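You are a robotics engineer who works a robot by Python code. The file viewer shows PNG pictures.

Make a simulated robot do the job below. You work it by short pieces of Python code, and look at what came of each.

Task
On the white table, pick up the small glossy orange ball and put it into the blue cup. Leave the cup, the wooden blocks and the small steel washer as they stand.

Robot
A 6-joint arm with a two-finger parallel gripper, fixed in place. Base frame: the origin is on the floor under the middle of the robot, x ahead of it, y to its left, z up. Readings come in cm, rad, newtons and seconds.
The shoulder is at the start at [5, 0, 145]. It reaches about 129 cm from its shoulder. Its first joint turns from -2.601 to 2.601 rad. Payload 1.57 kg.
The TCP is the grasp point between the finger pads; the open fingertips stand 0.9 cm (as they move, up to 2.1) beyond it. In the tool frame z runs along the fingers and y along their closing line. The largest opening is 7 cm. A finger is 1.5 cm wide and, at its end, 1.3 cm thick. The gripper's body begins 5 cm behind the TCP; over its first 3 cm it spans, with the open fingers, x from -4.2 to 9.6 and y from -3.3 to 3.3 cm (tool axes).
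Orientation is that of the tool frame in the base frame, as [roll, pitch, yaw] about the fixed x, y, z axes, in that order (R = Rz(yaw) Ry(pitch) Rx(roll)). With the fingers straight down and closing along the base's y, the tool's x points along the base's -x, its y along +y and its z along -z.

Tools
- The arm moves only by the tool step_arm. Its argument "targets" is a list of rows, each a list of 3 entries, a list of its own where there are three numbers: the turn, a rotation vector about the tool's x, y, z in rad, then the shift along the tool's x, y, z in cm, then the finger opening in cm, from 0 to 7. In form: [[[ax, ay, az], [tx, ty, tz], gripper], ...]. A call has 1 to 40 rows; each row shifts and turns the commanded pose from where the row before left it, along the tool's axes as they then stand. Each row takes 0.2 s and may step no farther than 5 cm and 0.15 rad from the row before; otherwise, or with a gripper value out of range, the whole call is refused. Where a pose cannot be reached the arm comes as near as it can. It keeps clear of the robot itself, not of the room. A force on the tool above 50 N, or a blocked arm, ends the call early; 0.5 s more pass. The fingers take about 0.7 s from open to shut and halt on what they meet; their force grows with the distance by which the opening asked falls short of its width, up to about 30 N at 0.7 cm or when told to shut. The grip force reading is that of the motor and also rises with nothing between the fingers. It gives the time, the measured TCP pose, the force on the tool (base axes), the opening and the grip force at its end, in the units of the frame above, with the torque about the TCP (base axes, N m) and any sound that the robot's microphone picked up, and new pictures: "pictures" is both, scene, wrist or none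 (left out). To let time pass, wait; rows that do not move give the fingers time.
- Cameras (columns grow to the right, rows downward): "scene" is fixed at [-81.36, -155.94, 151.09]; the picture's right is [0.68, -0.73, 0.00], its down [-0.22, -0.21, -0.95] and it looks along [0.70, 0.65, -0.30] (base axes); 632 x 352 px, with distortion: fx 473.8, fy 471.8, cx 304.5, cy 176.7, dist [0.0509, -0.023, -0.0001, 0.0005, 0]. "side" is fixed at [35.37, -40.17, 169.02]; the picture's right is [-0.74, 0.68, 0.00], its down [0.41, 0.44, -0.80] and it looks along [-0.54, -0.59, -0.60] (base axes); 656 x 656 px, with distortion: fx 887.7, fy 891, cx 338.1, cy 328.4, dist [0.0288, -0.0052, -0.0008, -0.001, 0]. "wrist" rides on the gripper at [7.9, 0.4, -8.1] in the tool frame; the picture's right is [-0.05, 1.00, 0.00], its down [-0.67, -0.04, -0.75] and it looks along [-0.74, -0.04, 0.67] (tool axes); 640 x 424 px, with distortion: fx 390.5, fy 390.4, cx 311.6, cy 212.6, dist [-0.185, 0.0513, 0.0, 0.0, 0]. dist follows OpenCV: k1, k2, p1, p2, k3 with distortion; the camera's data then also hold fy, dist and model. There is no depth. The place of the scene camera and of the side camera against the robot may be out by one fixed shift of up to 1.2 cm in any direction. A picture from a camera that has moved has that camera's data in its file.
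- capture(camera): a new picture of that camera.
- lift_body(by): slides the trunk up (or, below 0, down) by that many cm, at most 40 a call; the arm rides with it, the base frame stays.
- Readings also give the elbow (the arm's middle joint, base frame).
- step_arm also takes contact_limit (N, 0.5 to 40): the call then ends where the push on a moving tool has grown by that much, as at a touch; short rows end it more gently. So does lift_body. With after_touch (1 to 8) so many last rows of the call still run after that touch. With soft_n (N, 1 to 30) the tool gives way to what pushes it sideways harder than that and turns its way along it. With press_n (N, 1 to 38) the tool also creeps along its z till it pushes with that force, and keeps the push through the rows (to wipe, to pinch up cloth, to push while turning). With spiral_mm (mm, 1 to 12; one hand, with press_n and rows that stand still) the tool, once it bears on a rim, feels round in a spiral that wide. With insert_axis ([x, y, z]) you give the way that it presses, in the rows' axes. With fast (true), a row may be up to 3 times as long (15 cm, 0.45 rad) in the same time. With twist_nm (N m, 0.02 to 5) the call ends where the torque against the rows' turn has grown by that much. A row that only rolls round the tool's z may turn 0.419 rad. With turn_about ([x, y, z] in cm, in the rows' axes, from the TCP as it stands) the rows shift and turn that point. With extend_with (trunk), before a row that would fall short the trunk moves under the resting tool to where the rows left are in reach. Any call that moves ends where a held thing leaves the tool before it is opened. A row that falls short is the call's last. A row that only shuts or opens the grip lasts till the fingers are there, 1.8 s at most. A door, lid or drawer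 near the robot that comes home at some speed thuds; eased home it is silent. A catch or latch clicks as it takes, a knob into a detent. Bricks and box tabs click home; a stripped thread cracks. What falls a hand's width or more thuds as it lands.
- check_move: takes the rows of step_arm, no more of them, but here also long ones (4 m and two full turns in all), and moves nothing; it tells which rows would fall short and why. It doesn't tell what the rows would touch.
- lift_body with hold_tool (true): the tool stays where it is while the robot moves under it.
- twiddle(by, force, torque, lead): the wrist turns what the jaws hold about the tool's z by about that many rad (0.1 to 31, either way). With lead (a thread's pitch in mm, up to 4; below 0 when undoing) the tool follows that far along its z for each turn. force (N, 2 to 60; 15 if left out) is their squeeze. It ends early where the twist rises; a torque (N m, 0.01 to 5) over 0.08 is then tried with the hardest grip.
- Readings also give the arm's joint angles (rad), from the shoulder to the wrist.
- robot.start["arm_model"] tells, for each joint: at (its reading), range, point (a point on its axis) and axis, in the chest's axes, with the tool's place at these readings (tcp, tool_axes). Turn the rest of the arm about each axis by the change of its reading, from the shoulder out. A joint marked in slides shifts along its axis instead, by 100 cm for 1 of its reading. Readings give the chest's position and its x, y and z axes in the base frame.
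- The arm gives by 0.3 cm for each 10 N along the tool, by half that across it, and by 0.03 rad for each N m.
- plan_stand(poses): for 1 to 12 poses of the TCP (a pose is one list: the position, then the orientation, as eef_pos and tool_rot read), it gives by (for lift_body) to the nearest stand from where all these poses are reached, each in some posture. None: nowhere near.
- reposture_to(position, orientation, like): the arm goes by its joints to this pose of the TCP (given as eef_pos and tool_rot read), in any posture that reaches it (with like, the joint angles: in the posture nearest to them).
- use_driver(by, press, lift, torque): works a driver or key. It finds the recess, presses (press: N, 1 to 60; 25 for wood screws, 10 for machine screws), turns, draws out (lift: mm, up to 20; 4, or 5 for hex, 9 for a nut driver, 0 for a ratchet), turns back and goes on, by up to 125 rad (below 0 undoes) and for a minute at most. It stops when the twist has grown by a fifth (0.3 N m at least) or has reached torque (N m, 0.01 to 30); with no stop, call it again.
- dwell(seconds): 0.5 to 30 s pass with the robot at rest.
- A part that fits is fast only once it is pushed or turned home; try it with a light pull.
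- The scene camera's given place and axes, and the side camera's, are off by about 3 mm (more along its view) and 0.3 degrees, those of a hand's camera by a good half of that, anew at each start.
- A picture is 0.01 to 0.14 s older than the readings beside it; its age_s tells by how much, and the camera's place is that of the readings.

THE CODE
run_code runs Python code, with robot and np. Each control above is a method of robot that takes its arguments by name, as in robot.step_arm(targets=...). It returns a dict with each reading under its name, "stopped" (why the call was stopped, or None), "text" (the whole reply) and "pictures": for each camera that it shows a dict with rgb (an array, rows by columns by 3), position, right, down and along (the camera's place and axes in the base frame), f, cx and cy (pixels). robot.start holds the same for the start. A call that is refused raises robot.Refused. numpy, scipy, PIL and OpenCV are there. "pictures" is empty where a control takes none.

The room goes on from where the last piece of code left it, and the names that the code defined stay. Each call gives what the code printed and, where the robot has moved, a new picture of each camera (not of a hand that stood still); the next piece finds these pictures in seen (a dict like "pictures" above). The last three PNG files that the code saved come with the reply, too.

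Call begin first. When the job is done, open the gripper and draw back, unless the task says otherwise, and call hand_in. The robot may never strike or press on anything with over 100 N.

Request:
begin()

```text
The code runs in /workdir/runs/start0.
time_s: 0.0
eef_pos: [-25.52, -72.51, 126.26]
tool_rot: [3.141, 0.0, 3.141]
wrist_force: [-0.3, 0.6, -0.4]
torque: [-0.01, -0.02, 0.02]
finger_gap: 6.95
grasp_force: 0.1
joint angles: [1.969, 0.0, 0.145, 0.161, 0.0, -1.571, -1.969]
elbow: [-21.54, -63.07, 144.86]
trunk travel left (down, up): [-94.5, 2.5]
chest position: [-0.13, 0.03, 144.99]
chest axes: [[1.0, 0.0, 0.0003], [0.0, 1.0, 0.0], [-0.0003, 0.0, 1.0]]
at 0 s; pictures: scene, wrist, side
```

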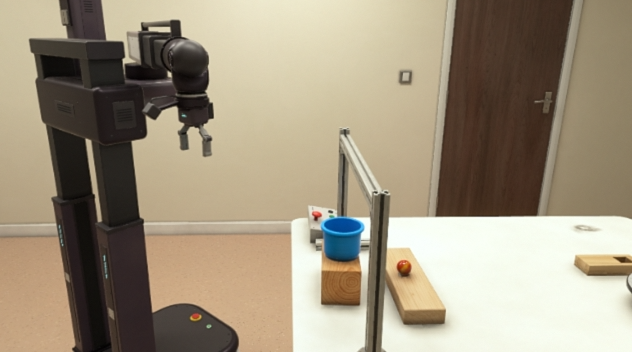

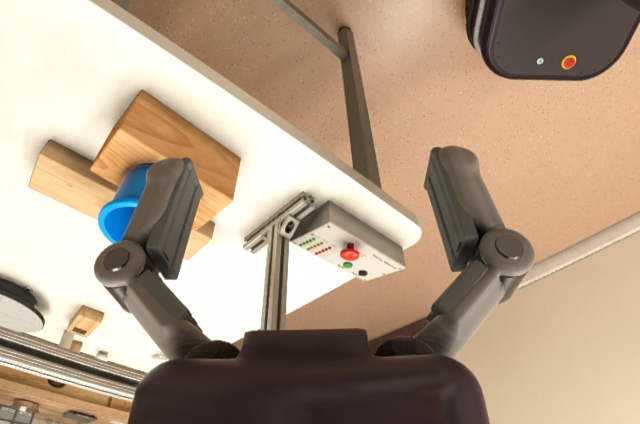

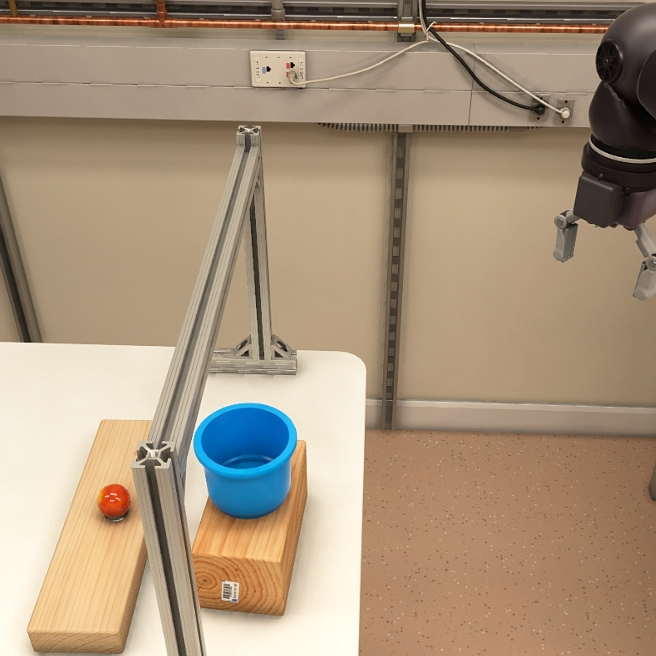

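```python
import json, cv2
from PIL import Image
s=robot.start
for k,v in s.items():
    if k not in('pictures',): print(k, v)
for k,p in s['pictures'].items():
    print(k,{a:b for a,b in p.items() if a!='rgb'})
P0=s['pictures']
def save(img,name,box=None,sc=3):
    im=Image.fromarray(img)
    if box: im=im.crop(box)
    im=im.resize((int(im.width*sc),int(im.height*sc)),Image.LANCZOS); im.save(name)
save(P0['scene']['rgb'],'a.png',(280,110,480,352),4)
save(P0['side']['rgb'],'b.png',(0,380,330,656),3)
save(P0['wrist']['rgb'],'c.png',None,2)
```

```text
stopped None
text time_s: 0.0
eef_pos: [-25.52, -72.51, 126.26]
tool_rot: [3.141, 0.0, 3.141]
wrist_force: [-0.3, 0.6, -0.4]
torque: [-0.01, -0.02, 0.02]
finger_gap: 6.95
grasp_force: 0.1
joint angles: [1.969, 0.0, 0.145, 0.161, 0.0, -1.571, -1.969]
elbow: [-21.54, -63.07, 144.86]
trunk travel left (down, up): [-94.5, 2.5]
chest position: [-0.13, 0.03, 144.99]
chest axes: [[1.0, 0.0, 0.0003], [0.0, 1.0, 0.0], [-0.0003, 0.0, 1.0]]
time_s 0.0
eef_pos [-25.52, -72.51, 126.26]
tool_rot [3.141, 0.0, 3.141]
wrist_force [-0.3, 0.6, -0.4]
torque [-0.01, -0.02, 0.02]
finger_gap 6.95
grasp_force 0.1
joint angles [1.969, 0.0, 0.145, 0.161, 0.0, -1.571, -1.969]
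elbow [-21.54, -63.07, 144.86]
trunk travel left (down, up) [-94.5, 2.5]
chest position [-0.13, 0.03, 144.99]
chest axes [[1.0, 0.0, 0.0003], [0.0, 1.0, 0.0], [-0.0003, 0.0, 1.0]]
arm_model {'at': [1.96908, 0.00017, 0.14469, 0.16127, -0.00017, -1.5708, -1.96908], 'range': [[-2.56563, 2.56563], [0.0, 0.0], [0.0, 0.31416], [0.0, 0.31416], [-2.86234, 2.86234], [-2.00713, 2.00713], [-3.00197, 3.00197]], 'point': [[5.04, 0.01, -10.99], [5.05, 0.01, 0.01], [-14.53, -46.52, 0.02], [-21.56, -63.22, 0.03], [-21.56, -63.22, 0.03], [-25.44, -72.44, 0.03], [-25.44, -72.44, -6.47]], 'axis': [[-0.0003, 0.0, -1.0], [0.0, 0.0, 0.0], [-0.3879, -0.9217, 0.0002], [-0.3879, -0.9217, 0.0002], [-0.3879, -0.9217, 0.0002], [-0.9217, 0.3878, 0.0004], [-0.0004, 0.0, -1.0]], 'slides': [False, False, True, True, False, False, False], 'tcp': [-25.45, -72.44, -18.58], 'tool_axes': [[-1.0, 0.0, 0.0004], [0.0001, 1.0, 0.0], [-0.0004, 0.0, -1.0]]}
scene {'position': array([ -81.36, -155.94,  151.09]), 'right': array([ 0.6824, -0.731 ,  0.    ]), 'down': array([-0.222 , -0.2073, -0.9528]), 'along': array([ 0.6965,  0.6501, -0.3037]), 'f': 473.8, 'cx': 304.5, 'cy': 176.7, 'fy': 471.8, 'dist': array([ 0.0509, -0.023 , -0.0001,  0.0005,  0.    ]), 'model': 'radial', 'age_s': 0.109}
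wrist {'position': array([-33.45, -72.08, 134.48]), 'right': array([5.260e-02, 9.986e-01, 1.000e-04]), 'down': array([ 0.6667, -0.0353,  0.7445]), 'along': array([ 0.7435, -0.0391, -0.6676]), 'f': 390.5, 'cx': 311.6, 'cy': 212.6, 'fy': 390.4, 'dist': array([-0.185 ,  0.0513,  0.    ,  0.    ,  0.    ]), 'model': 'radial', 'age_s': 0.031}
side {'position': array([ 35.37, -40.17, 169.02]), 'right': array([-0.7374,  0.6755,  0.    ]), 'down': array([ 0.4051,  0.4422, -0.8002]), 'along': array([-0.5406, -0.5901, -0.5997]), 'f': 887.7, 'cx': 338.1, 'cy': 328.4, 'fy': 891.0, 'dist': array([ 0.0288, -0.0052, -0.0008, -0.001 ,  0.    ]), 'model': 'radial', 'age_s': 0.105}
at 0 s; pictures: a.png, b.png, c.png
```

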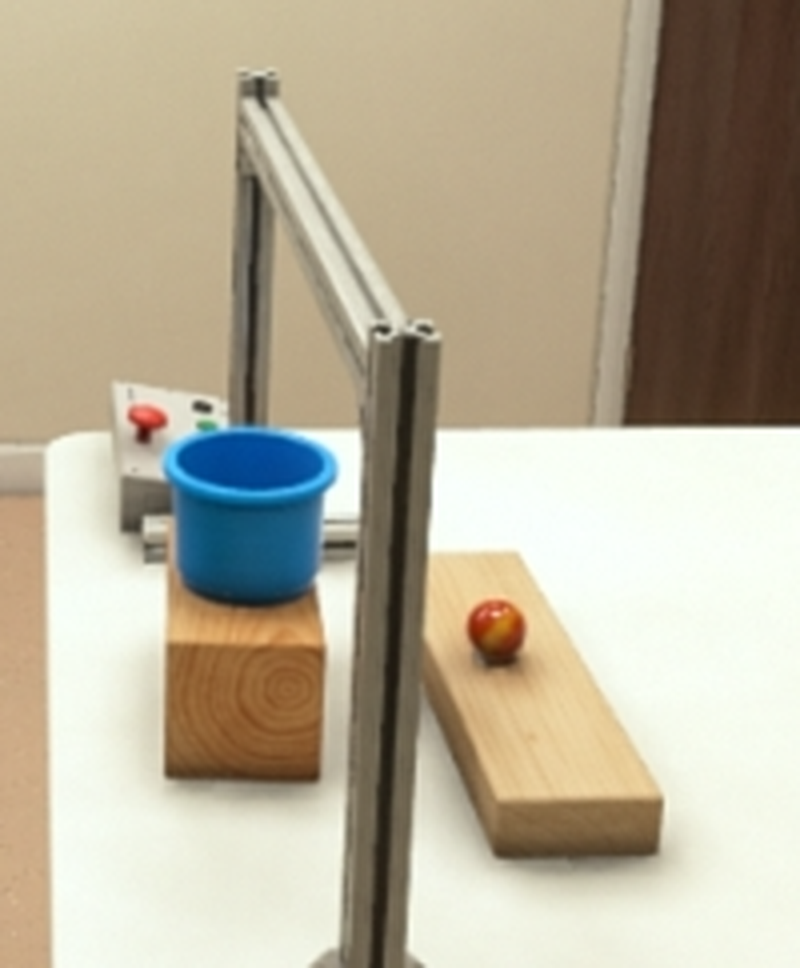

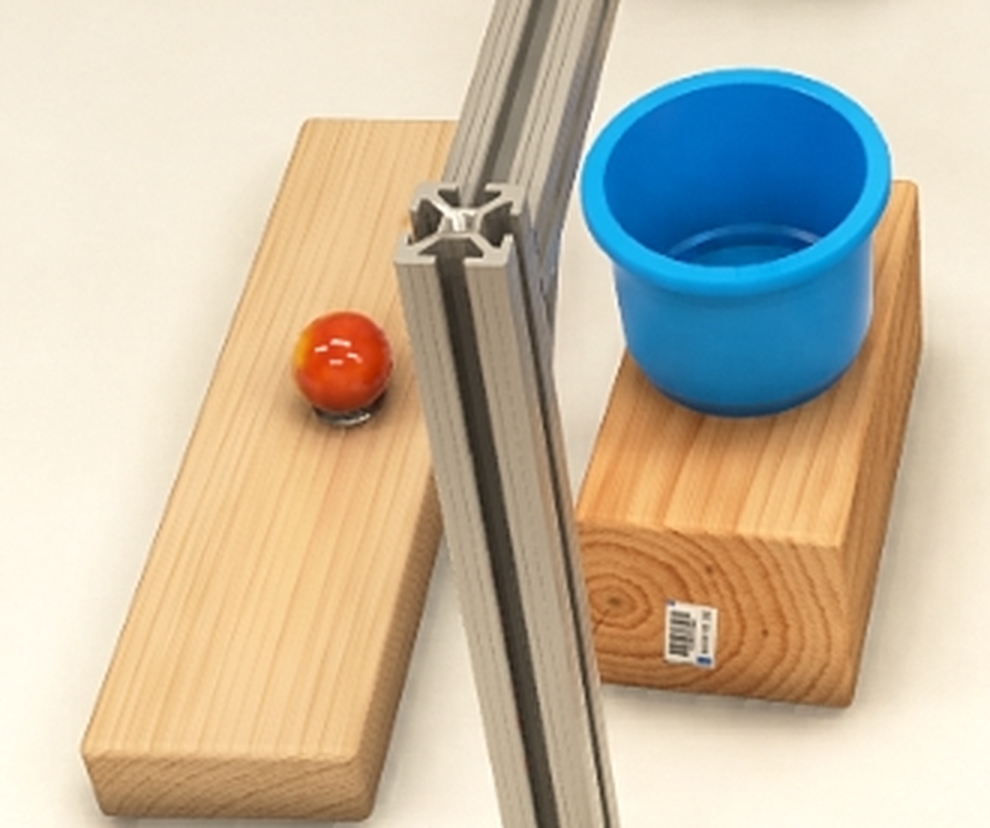

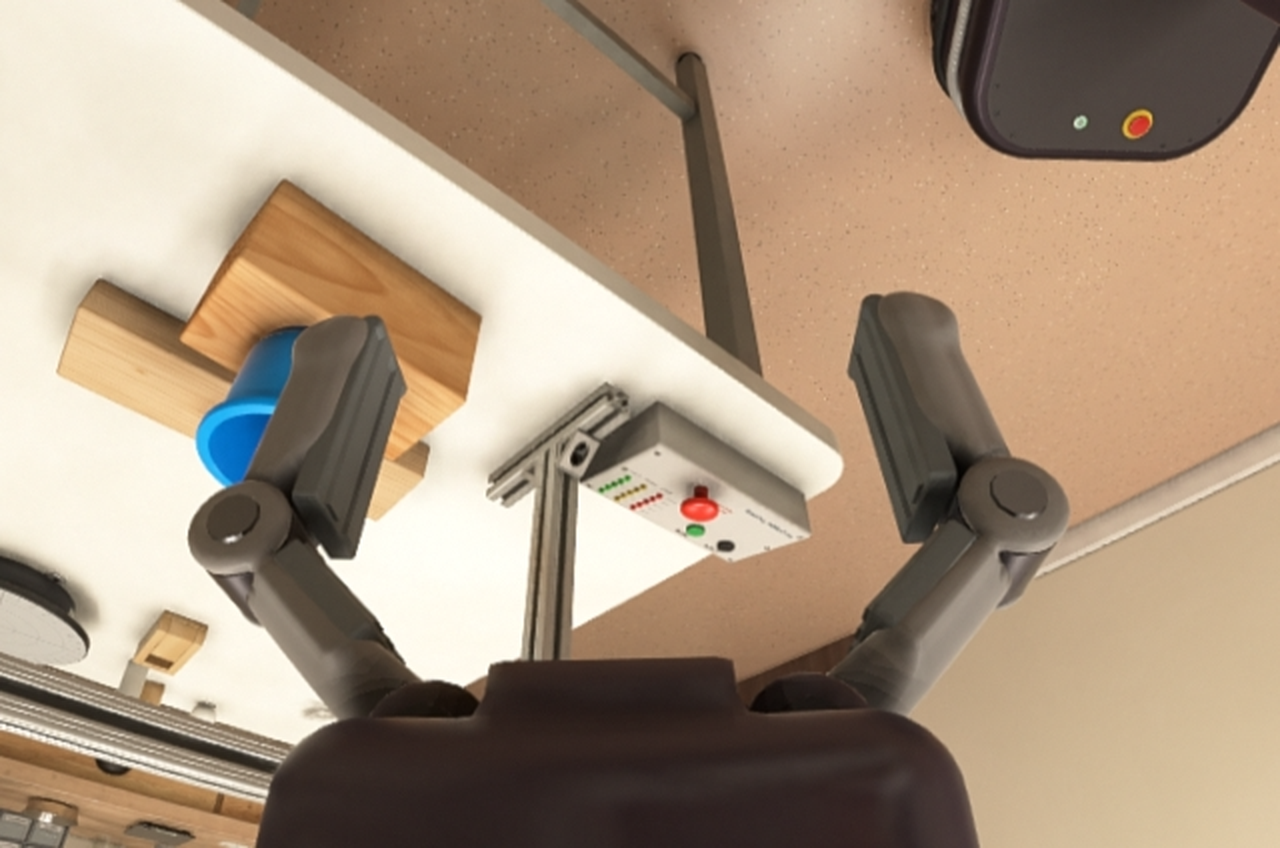

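```python
def ray(p,uv):
    K=np.array([[p['f'],0,p['cx']],[0,p.get('fy',p['f']),p['cy']],[0,0,1]])
    n=cv2.undistortPointsIter(np.array([[uv]],float),K,np.array(p['dist'],float),None,None,(3,100,1e-9))[0,0]
    d=n[0]*np.array(p['right'])+n[1]*np.array(p['down'])+np.array(p['along'])
    return np.array(p['position'],float),d/np.linalg.norm(d)
def tri(*obs):
    A=np.zeros((3,3));b=np.zeros(3);R=[ray(p,uv) for p,uv in obs]
    for o,d in R:
        M=np.eye(3)-np.outer(d,d);A+=M;b+=M@o
    X=np.linalg.solve(A,b)
    return X.round(2),[round(float(np.linalg.norm(np.cross(X-o,d))),2) for o,d in R]
def proj(p,X):
    X=np.atleast_2d(X)-p['position']
    c=np.stack([X@p['right'],X@p['down'],X@p['along']],1)
    K=np.array([[p['f'],0,p['cx']],[0,p.get('fy',p['f']),p['cy']],[0,0,1]])
    return cv2.projectPoints(c,np.zeros(3),np.zeros(3),K,np.array(p['dist'],float))[0][:,0]
def onz(p,uv,z):
    o,d=ray(p,uv);return (o+d*(z-o[2])/d[2]).round(2)
sc,sd,wr=P0['scene'],P0['side'],P0['wrist']
A=lambda x,y:(280+x/4-.5,110+y/4-.5)
B=lambda x,y:(x/3-.5,380+y/3-.5)
C=lambda x,y:(x/2-.5,y/2-.5)
print('ball',tri((sc,A(496,629)),(sd,B(342,361))))
print('cup rim',tri((sc,A(250,465)),(sd,B(736,180))))
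print('post near scene top',tri((sc,A(403,330)),(sd,(248.5,129))))
print('post near side top',tri((sc,A(258,74)),(sd,B(461,222))))
print('block top corners', tri((sc,A(167,643)),(sd,B(916,182)),(wr,C(181,340))))
print('block bottom corners', tri((sc,A(166,777)),(wr,C(285,181))))
print('block other', tri((sd,B(840,546)),(wr,C(467,400))),tri((sd,B(852,706)),(wr,C(481,318))))
print('board', tri((sc,A(662,798)),(sd,B(305,120))), tri((sc,A(518,552)),(sd,B(82,750))))
```

```text
ball (array([   8.56, -104.61,   96.67]), [0.44, 0.44])
cup rim (array([ -1.4 , -93.59, 107.01]), [0.32, 0.32])
post near scene top (array([ -21.33, -116.71,  126.16]), [0.35, 0.35])
post near side top (array([ 15.11, -80.47, 125.74]), [0.35, 0.35])
block top corners (array([ -9.74, -95.95, 101.76]), [2.3, 1.55, 3.43])
block bottom corners (array([-10.19, -94.9 ,  91.18]), [0.29, 0.29])
block other (array([  2.3 , -84.36,  99.75]), [0.22, 0.22]) (array([  2.28, -84.38,  91.49]), [0.1, 0.1])
board (array([   2.11, -118.69,   94.68]), [0.49, 0.49]) (array([ 22.45, -97.84,  94.46]), [0.42, 0.42])
at 0 s; pictures: none, as the robot has not moved
```

```python
save(P0['scene']['rgb'],'a.png',(20,0,260,180),5)
save(P0['side']['rgb'],'b.png',(500,0,656,320),3)
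save(P0['side']['rgb'],'c.png',(120,100,330,500),3)
print(robot.check_move(targets=[[[0,0,0],[0,0,3],7]])['text'])
print(robot.check_move(targets=[[[0,0,0],[0,0,5],7]]*4)['text'])
print(robot.check_move(targets=[[[0,0,0],[-25,10,0],7]])['text'])
```

```text
would fall short: row 1 (row 1: the arm can't take that pose from this posture; short by 3.0 cm and 0.0 rad; no clear posture reaches the last pose from here; with extend_with the robot looks for a place from which the rows are in reach)
would fall short: row 1, 2, 3, 4 (row 1: the arm can't take that pose from this posture; short by 4.9 cm and 0.0 rad; the last pose is in reach with the trunk moved by -20.0 cm; with extend_with the robot looks for a place from which the rows are in reach)
every row is in reach
at 0 s; pictures: scene, wrist, side, a.png, b.png, c.png
```

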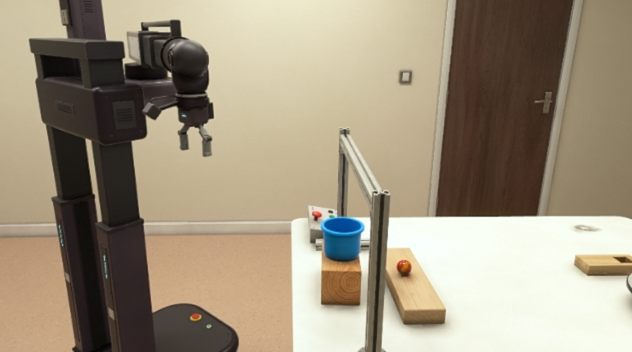

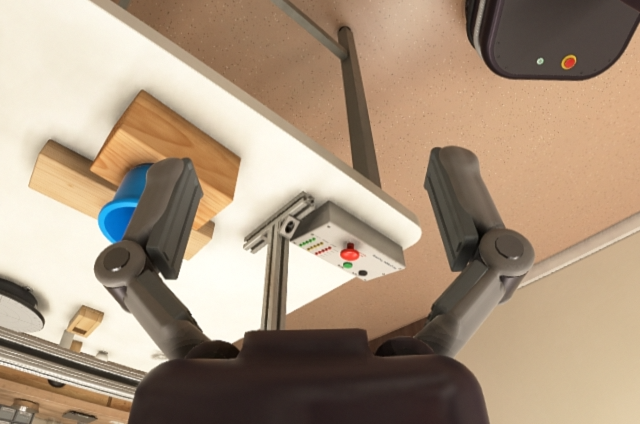

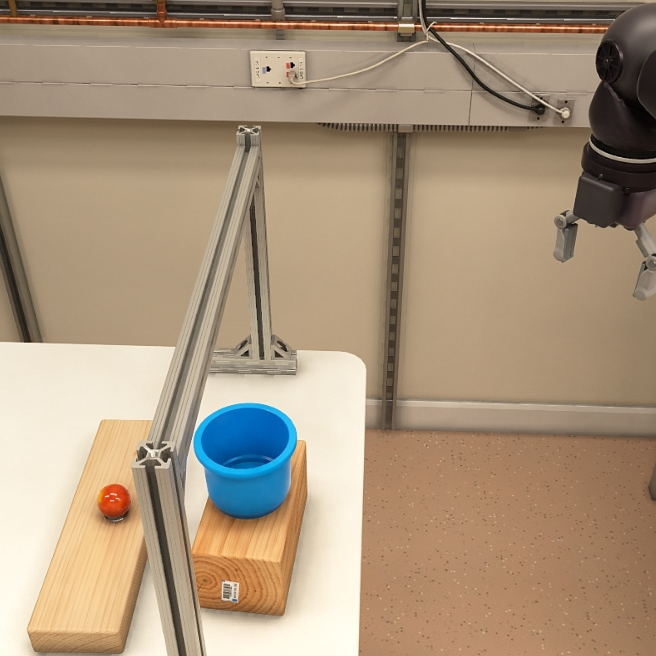

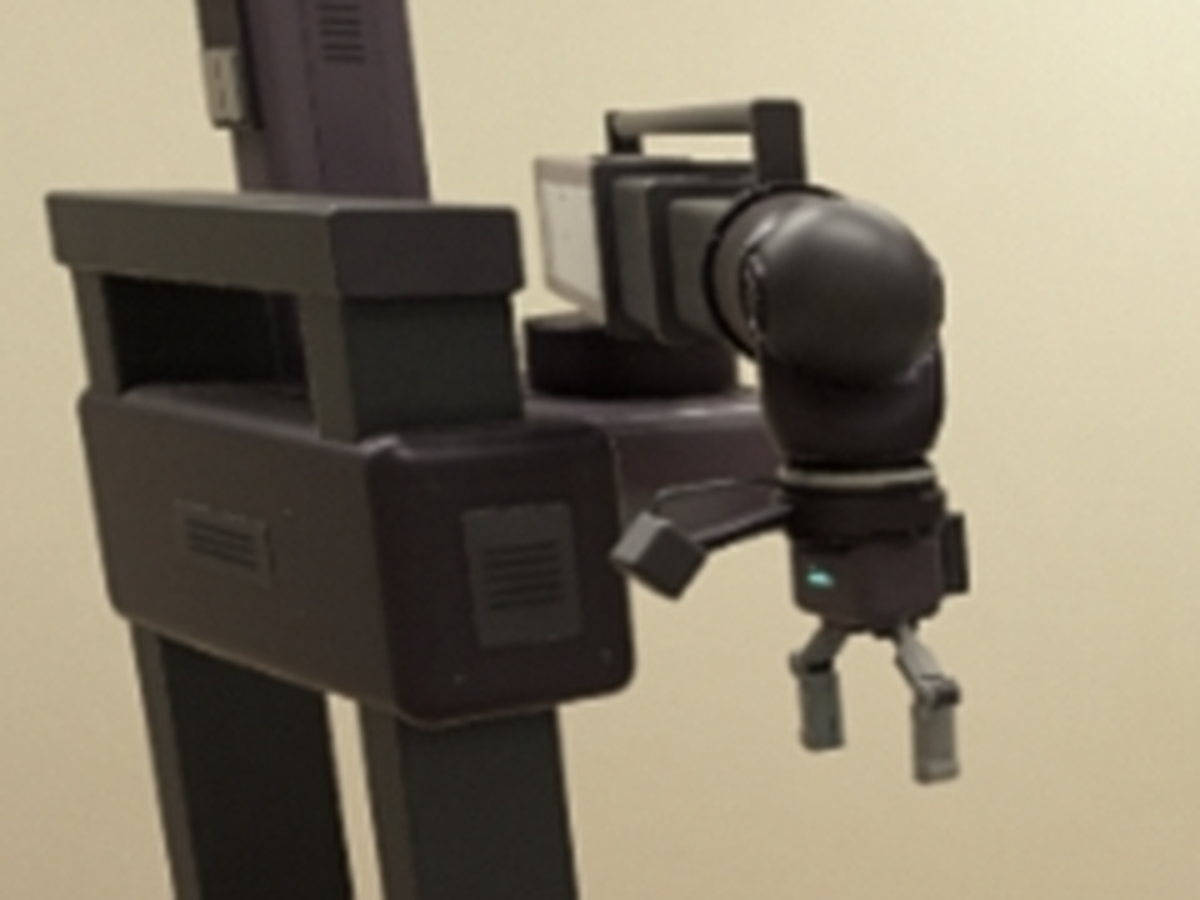

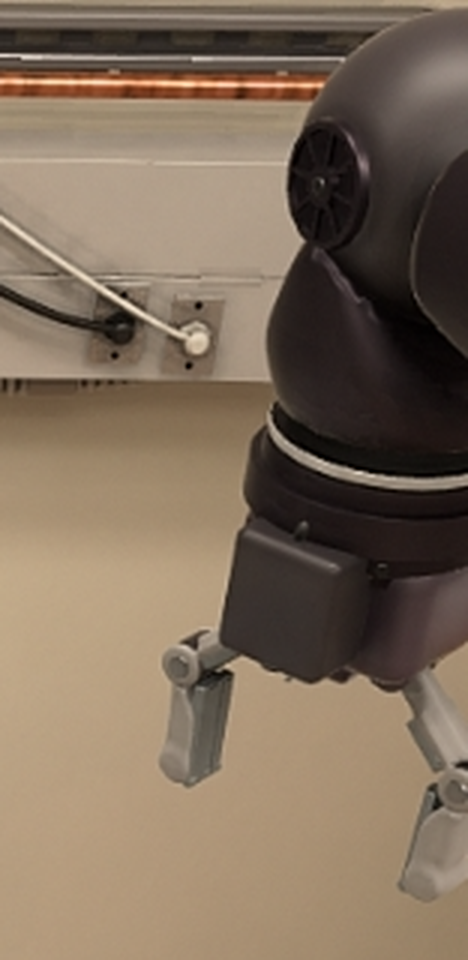

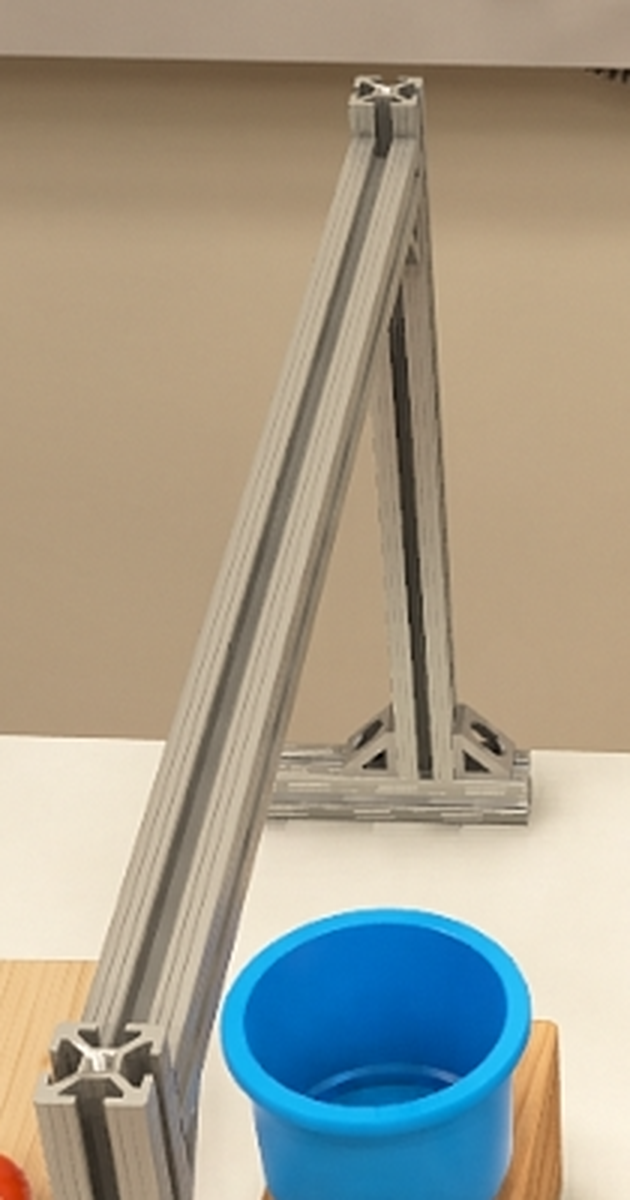

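```python
from scipy.spatial.transform import Rotation as Rot
am=s['arm_model']
def fk_chest(q):
    T=np.eye(4)
    for i in range(7):
        dq=q[i]-am['at'][i]; a=np.array(am['axis'][i]); p=np.array(am['point'][i]); M=np.eye(4)
        if np.linalg.norm(a)<.5: continue
        a=a/np.linalg.norm(a)
        if am['slides'][i]: M[:3,3]=a*dq*100
        else:
            R=Rot.from_rotvec(a*dq).as_matrix(); M[:3,:3]=R; M[:3,3]=p-R@p
        T=T@M
    M=np.eye(4); M[:3,:3]=Rot.from_matrix(np.array(am['tool_axes']).T).as_matrix(); M[:3,3]=am['tcp']
    return T@M
def fk(q,h):
    T=fk_chest(q); T[:3,3]+=np.array([-0.07,-0.02,h-0.12]); return T
def Q(q1,r,roll,pitch,q6):
    e=(r-78.6)/100+0.30596
    return np.array([q1,0,e/2,e/2,roll,pitch,q6])
last=s
def pose(r=None):
    r=r or last
    T=np.eye(4);T[:3,:3]=Rot.from_euler('xyz',r['tool_rot']).as_matrix();T[:3,3]=r['eef_pos'];return T
def cur():
    j=last['joint angles']; return np.array([j[0],78.6+100*(j[2]+j[3]-0.30596),j[4],j[5],j[6]])
def H(): return last['chest position'][2]
def rows_for(v,grip,v0=None,lin=2.5,ang=0.1):
    v0=cur() if v0 is None else np.array(v0); v=np.array(v,float)
    for n in range(1,400):
        Ts=[fk(Q(*(v0+(v-v0)*k/n)),H()) for k in range(n+1)]
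        rows=[];ok=True
        for a,b in zip(Ts,Ts[1:]):
            D=np.linalg.inv(a)@b; rv=Rot.from_matrix(D[:3,:3]).as_rotvec()
            if np.linalg.norm(rv)>ang or np.linalg.norm(D[:3,3])>lin: ok=False;break
            rows.append([rv.tolist(),D[:3,3].tolist(),grip])
        if ok: return rows
def show(r):
    print({k:r.get(k) for k in ['stopped','time_s','eef_pos','tool_rot','wrist_force','finger_gap','grasp_force','joint angles','chest position']})
def goj(v,grip,lin=2.5,ang=0.1,**kw):
    global last
    rows=rows_for(v,grip,lin=lin,ang=ang)
    for i in range(0,len(rows),40):
        last=robot.step_arm(targets=rows[i:i+40],**kw)
        if last['stopped']: print(last['text']);break
    show(last); print('cur',cur().round(3),'fk err',(fk(Q(*cur()),H())[:3,3]-last['eef_pos']).round(2))
    return last
print(cur(),fk(Q(*cur()),H()).round(3))
v=[1.8,62,0,-1.571,-0.3]
print(fk(Q(*v),H()).round(2))
rows=rows_for(v,7);print(len(rows),robot.check_move(targets=rows)['text'])
goj(v,7)
```

```text
[ 1.969 78.604  0.    -1.571 -1.969] [[ -1.      0.     -0.    -25.511]
 [  0.      1.      0.    -72.464]
 [  0.      0.     -1.    126.29 ]
 [  0.      0.      0.      1.   ]]
[[-7.0000e-02  1.0000e+00 -0.0000e+00 -9.1100e+00]
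 [ 1.0000e+00  7.0000e-02  0.0000e+00 -6.0380e+01]
 [ 0.0000e+00 -0.0000e+00 -1.0000e+00  1.2628e+02]
 [ 0.0000e+00  0.0000e+00  0.0000e+00  1.0000e+00]]
16 every row is in reach
{'stopped': None, 'time_s': 3.9, 'eef_pos': [-9.18, -60.56, 126.32], 'tool_rot': [-3.141, 0.006, 1.639], 'wrist_force': [0.2, 0.7, -0.9], 'finger_gap': 6.95, 'grasp_force': 0.0, 'joint angles': [1.801, 0.0, 0.063, 0.079, 0.002, -1.566, -0.298], 'chest position': [-0.14, 0.03, 144.99]}
cur [ 1.8010e+00  6.2204e+01  2.0000e-03 -1.5660e+00 -2.9800e-01] fk err [-0.02 -0.11 -0.04]
at 4 s; pictures: scene, wrist, side
```

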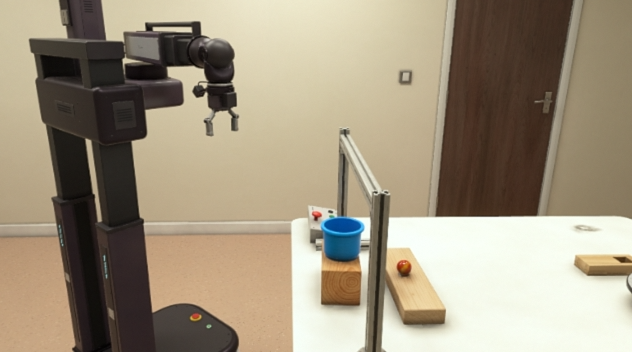

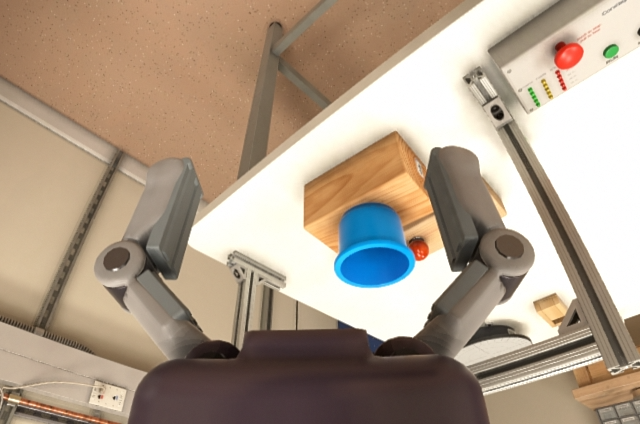

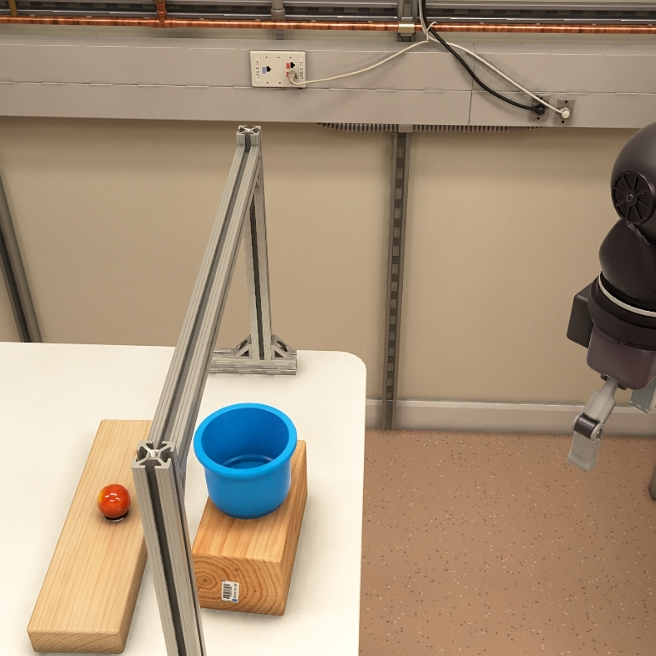

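```python
V1=dict(seen); L1=last
save(V1['wrist']['rgb'],'a.png',(280,60,640,424),3)
goj([1.58,62,0,-1.571,0.0],7)
V2={c:robot.capture(camera=c)['pictures'][c] for c in('scene','side','wrist')}; L2=last
save(V2['wrist']['rgb'],'b.png',(150,60,550,424),3)
save(V2['scene']['rgb'],'c.png',(100,0,320,160),5)
```

```text
{'stopped': None, 'time_s': 5.5, 'eef_pos': [4.75, -61.58, 126.35], 'tool_rot': [-3.139, -0.004, 1.565], 'wrist_force': [-0.4, 0.4, 0.1], 'finger_gap': 6.95, 'grasp_force': 0.0, 'joint angles': [1.573, 0.0, 0.061, 0.075, -0.005, -1.574, 0.002], 'chest position': [-0.13, 0.03, 144.99]}
cur [ 1.5730e+00  6.1604e+01 -5.0000e-03 -1.5740e+00  2.0000e-03] fk err [-0.    0.03 -0.07]
at 5 s; pictures: scene, wrist, side, a.png, b.png, c.png
```

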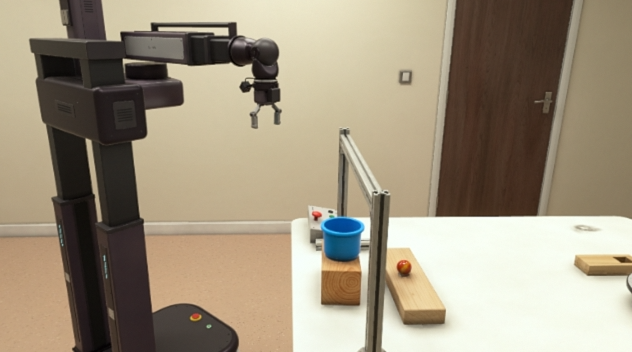

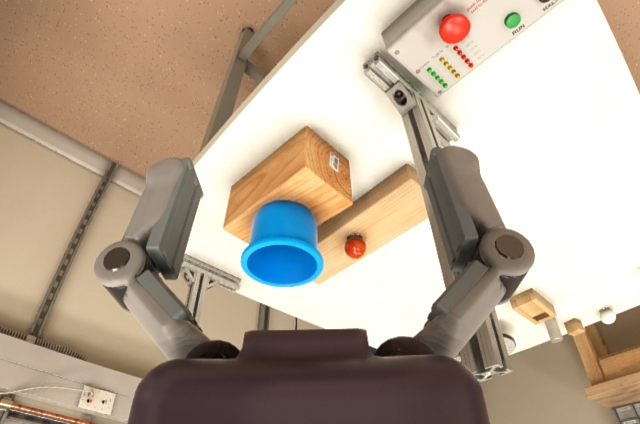

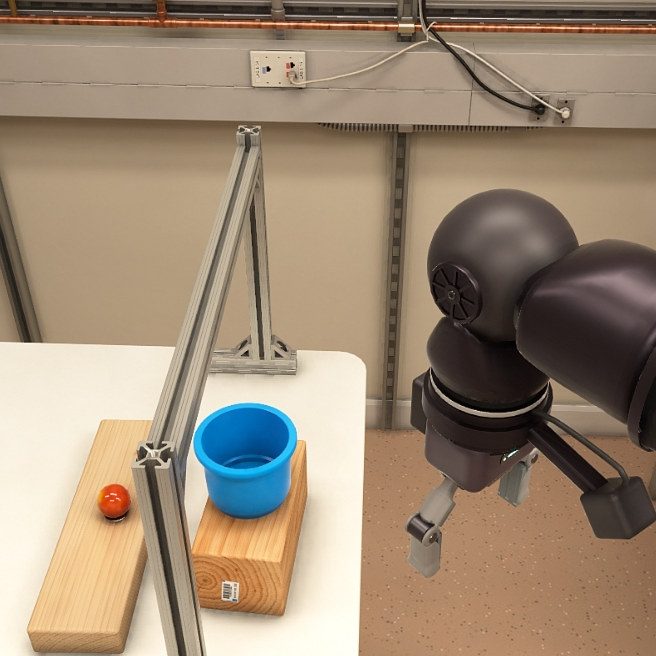

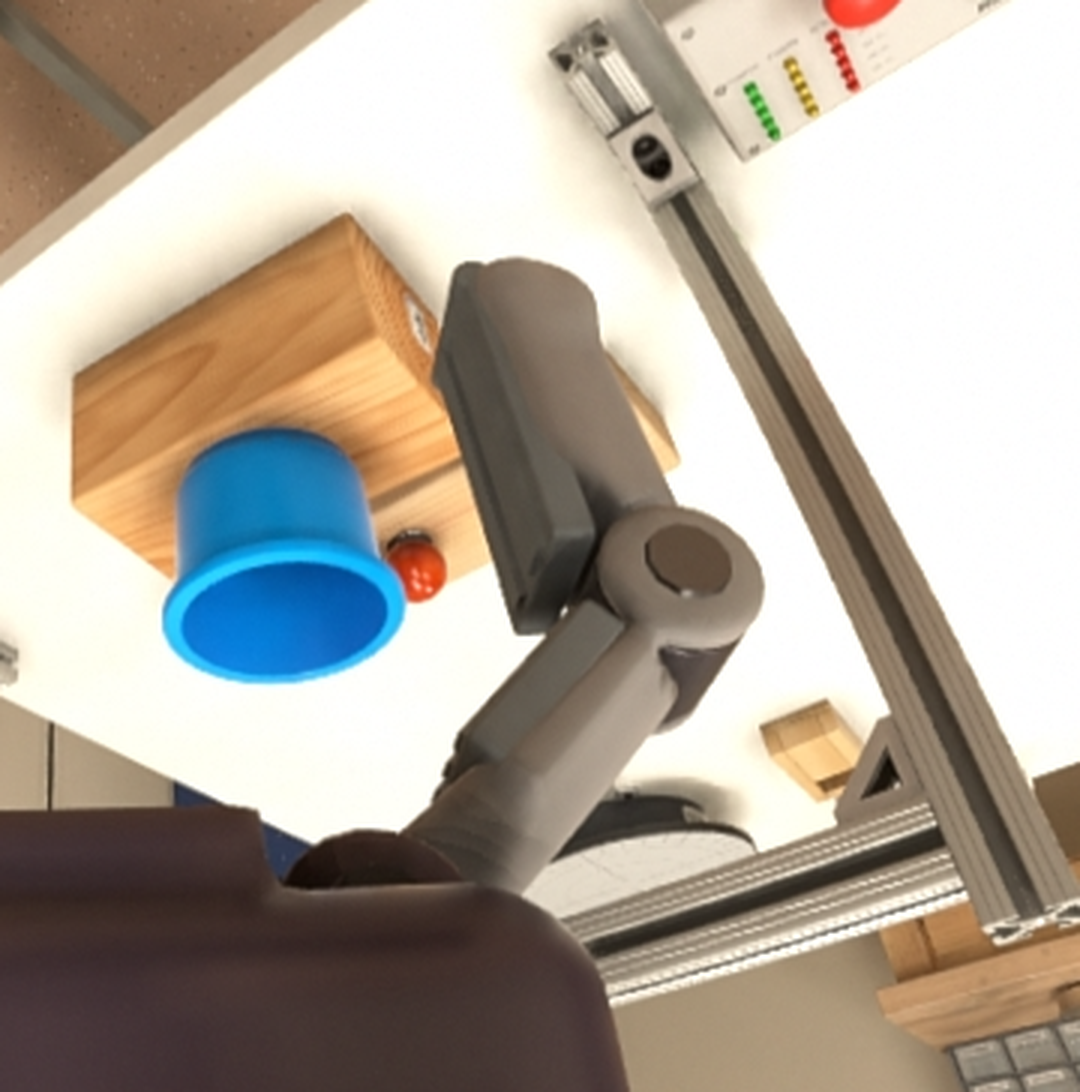

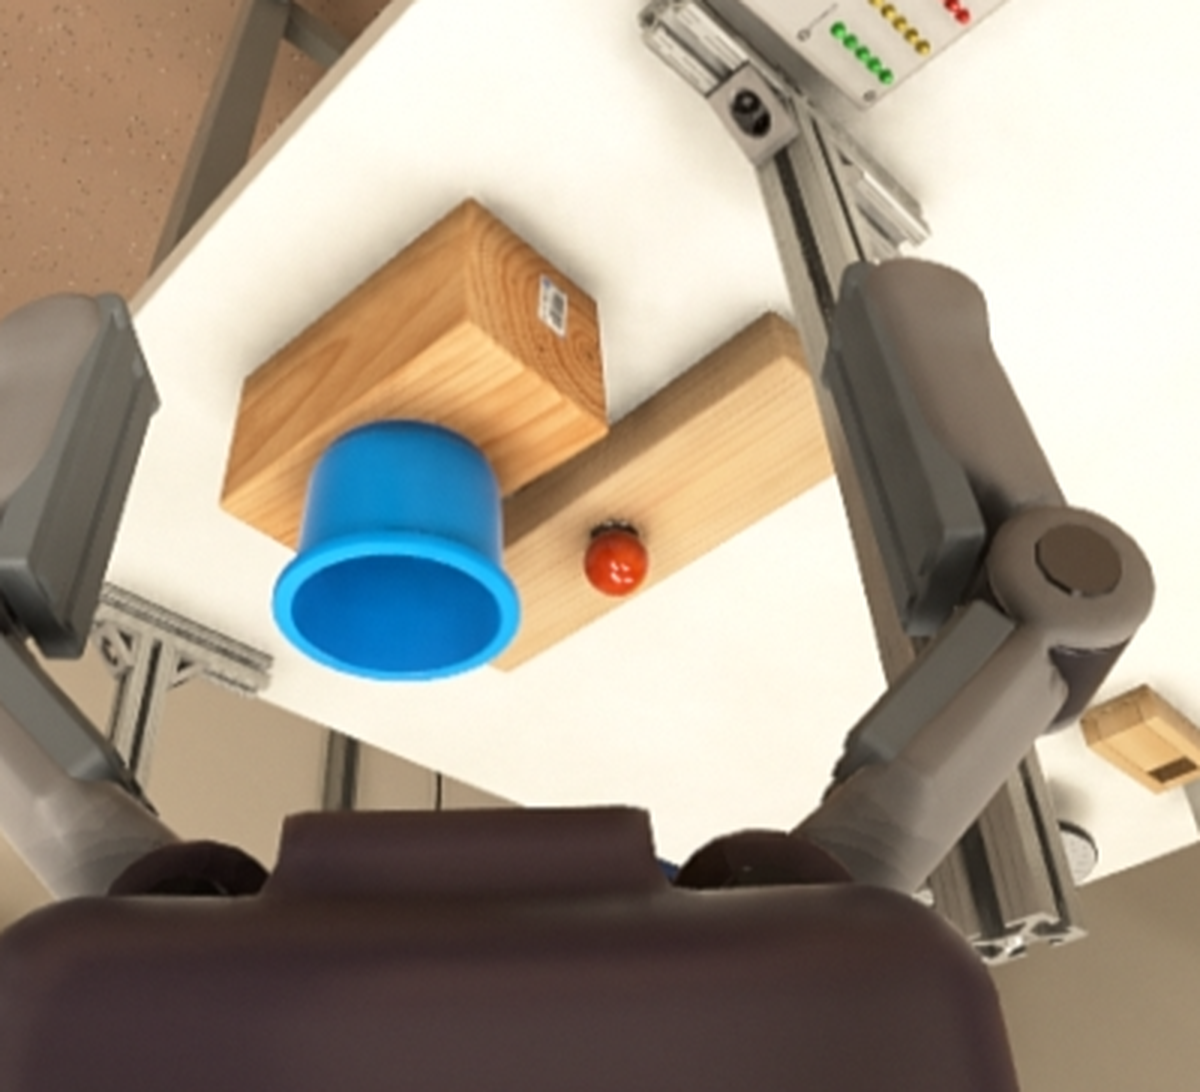

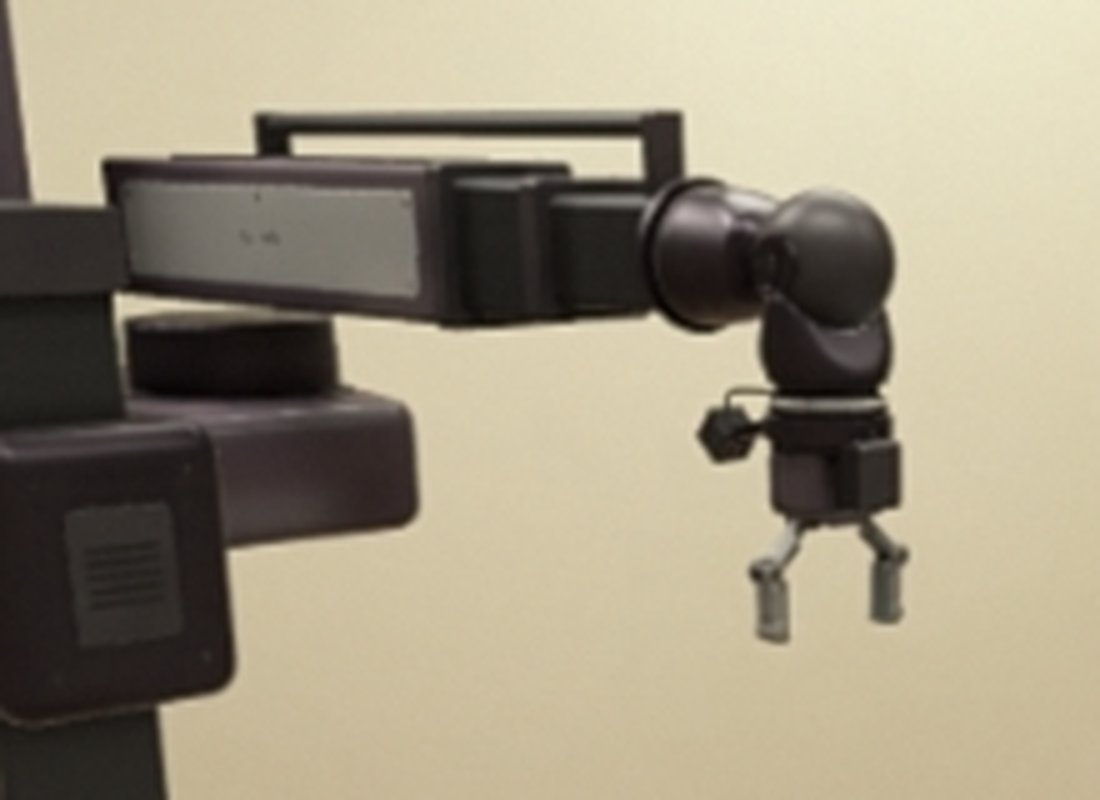

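```python
from scipy.optimize import least_squares
W1=lambda x,y:(280+x/3-.5,60+y/3-.5)
W2=lambda x,y:(150+x/3-.5,60+y/3-.5)
cams={'sc':sc,'sd':sd,'w0':wr,'w1':V1['wrist'],'w2':V2['wrist']}
obs={
'ball':{'sc':A(496,629),'sd':B(342,361),'w2':W2(616,563),'w1':W1(414,569)},
'rim':{'sc':A(250,465),'sd':B(736,180),'w2':W2(397,605),'w1':W1(284,610)},
'blk_near_top':{'sd':B(840,546),'w0':C(467,400),'w1':W1(378,337),'w2':W2(467,321)},
'blk_near_bot':{'sd':B(852,706),'w0':C(481,318),'w1':W1(349,212),'w2':W2(471,197)},
'blk_left_top':{'sc':A(167,643),'sd':B(916,182),'w1':W1(72,499),'w2':W2(221,505)},
'blk_left_bot':{'sc':A(166,777),'w0':C(285,181),'w1':W1(74,376),'w2':W2(245,380)},
'blk_far_top':{'sc':A(325,644),'w0':C(181,340)},
'blk_right_top':{'sd':B(577,521),'w2':W2(608,430)},
'postA':{'sc':A(258,74),'sd':B(461,222),'w1':W1(1040,918),'w2':W2(1018,938)},
'postB':{'sc':A(403,330),'sd':(248.5,129.5)},
'brd1':{'sc':A(662,798),'sd':B(305,120),'w2':W2(506,671)},
'brd2':{'sc':A(518,552),'sd':B(82,750)},
}
for k,o in obs.items():
    w=[(cams[c],uv) for c,uv in o.items() if c[0]=='w']
    print(k,'all',tri(*[(cams[c],uv) for c,uv in o.items()]),'wrist',tri(*w) if len(w)>1 else None)
def wristpt(L):
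    T=pose(L); return T[:3,3]-18.61*T[:3,2]
print('wrist centre',wristpt(L2),proj(sd,wristpt(L2)),proj(sc,wristpt(L2)),proj(sc,wristpt(s)))
img=V2['side']['rgb'].copy()
save(img,'a.png',(390,170,656,600),3)
save(V1['side']['rgb'],'b.png',(540,100,656,500),3)
```

```text
ball all (array([   8.87, -104.4 ,   96.58]), [0.47, 0.54, 0.17, 0.18]) wrist (array([   9.01, -104.3 ,   96.55]), [0.0, 0.0])
rim all (array([ -1.06, -93.3 , 106.87]), [0.32, 0.54, 0.22, 0.2]) wrist (array([ -0.94, -93.01, 106.88]), [0.04, 0.04])
blk_near_top all (array([  2.41, -84.29,  99.63]), [0.35, 0.13, 0.12, 0.17]) wrist (array([  2.47, -84.24,  99.51]), [0.04, 0.1, 0.06])
blk_near_bot all (array([  2.43, -84.27,  91.33]), [0.32, 0.09, 0.19, 0.21]) wrist (array([  2.56, -84.32,  91.06]), [0.08, 0.09, 0.13])
blk_left_top all (array([-10.12, -95.01,  99.59]), [0.39, 0.55, 0.3, 0.19]) wrist (array([ -9.89, -94.75,  99.61]), [0.05, 0.05])
blk_left_bot all (array([-10.04, -94.91,  91.11]), [0.37, 0.23, 0.16, 0.03]) wrist (array([ -9.94, -94.95,  91.18]), [0.11, 0.05, 0.12])
blk_far_top all (array([  -4.56, -101.35,   99.72]), [0.19, 0.19]) wrist None
blk_right_top all (array([  8.02, -91.02,  99.56]), [0.26, 0.26]) wrist None
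postA all (array([ 15.56, -80.04, 125.89]), [0.48, 0.47, 0.19, 0.16]) wrist (array([ 15.66, -79.89, 125.95]), [0.0, 0.0])
postB all (array([ -21.29, -116.67,  126.14]), [0.34, 0.34]) wrist None
brd1 all (array([   2.3 , -118.58,   94.53]), [0.47, 0.58, 0.27]) wrist None
brd2 all (array([ 22.45, -97.84,  94.46]), [0.42, 0.42]) wrist None
wrist centre [  4.79781695 -61.65471797 144.95978857] [[501.58079733 274.57836517]] [[265.40798554  50.45438314]] [[189.82207501  58.03400862]]
at 5 s; pictures: a.png, b.png
```

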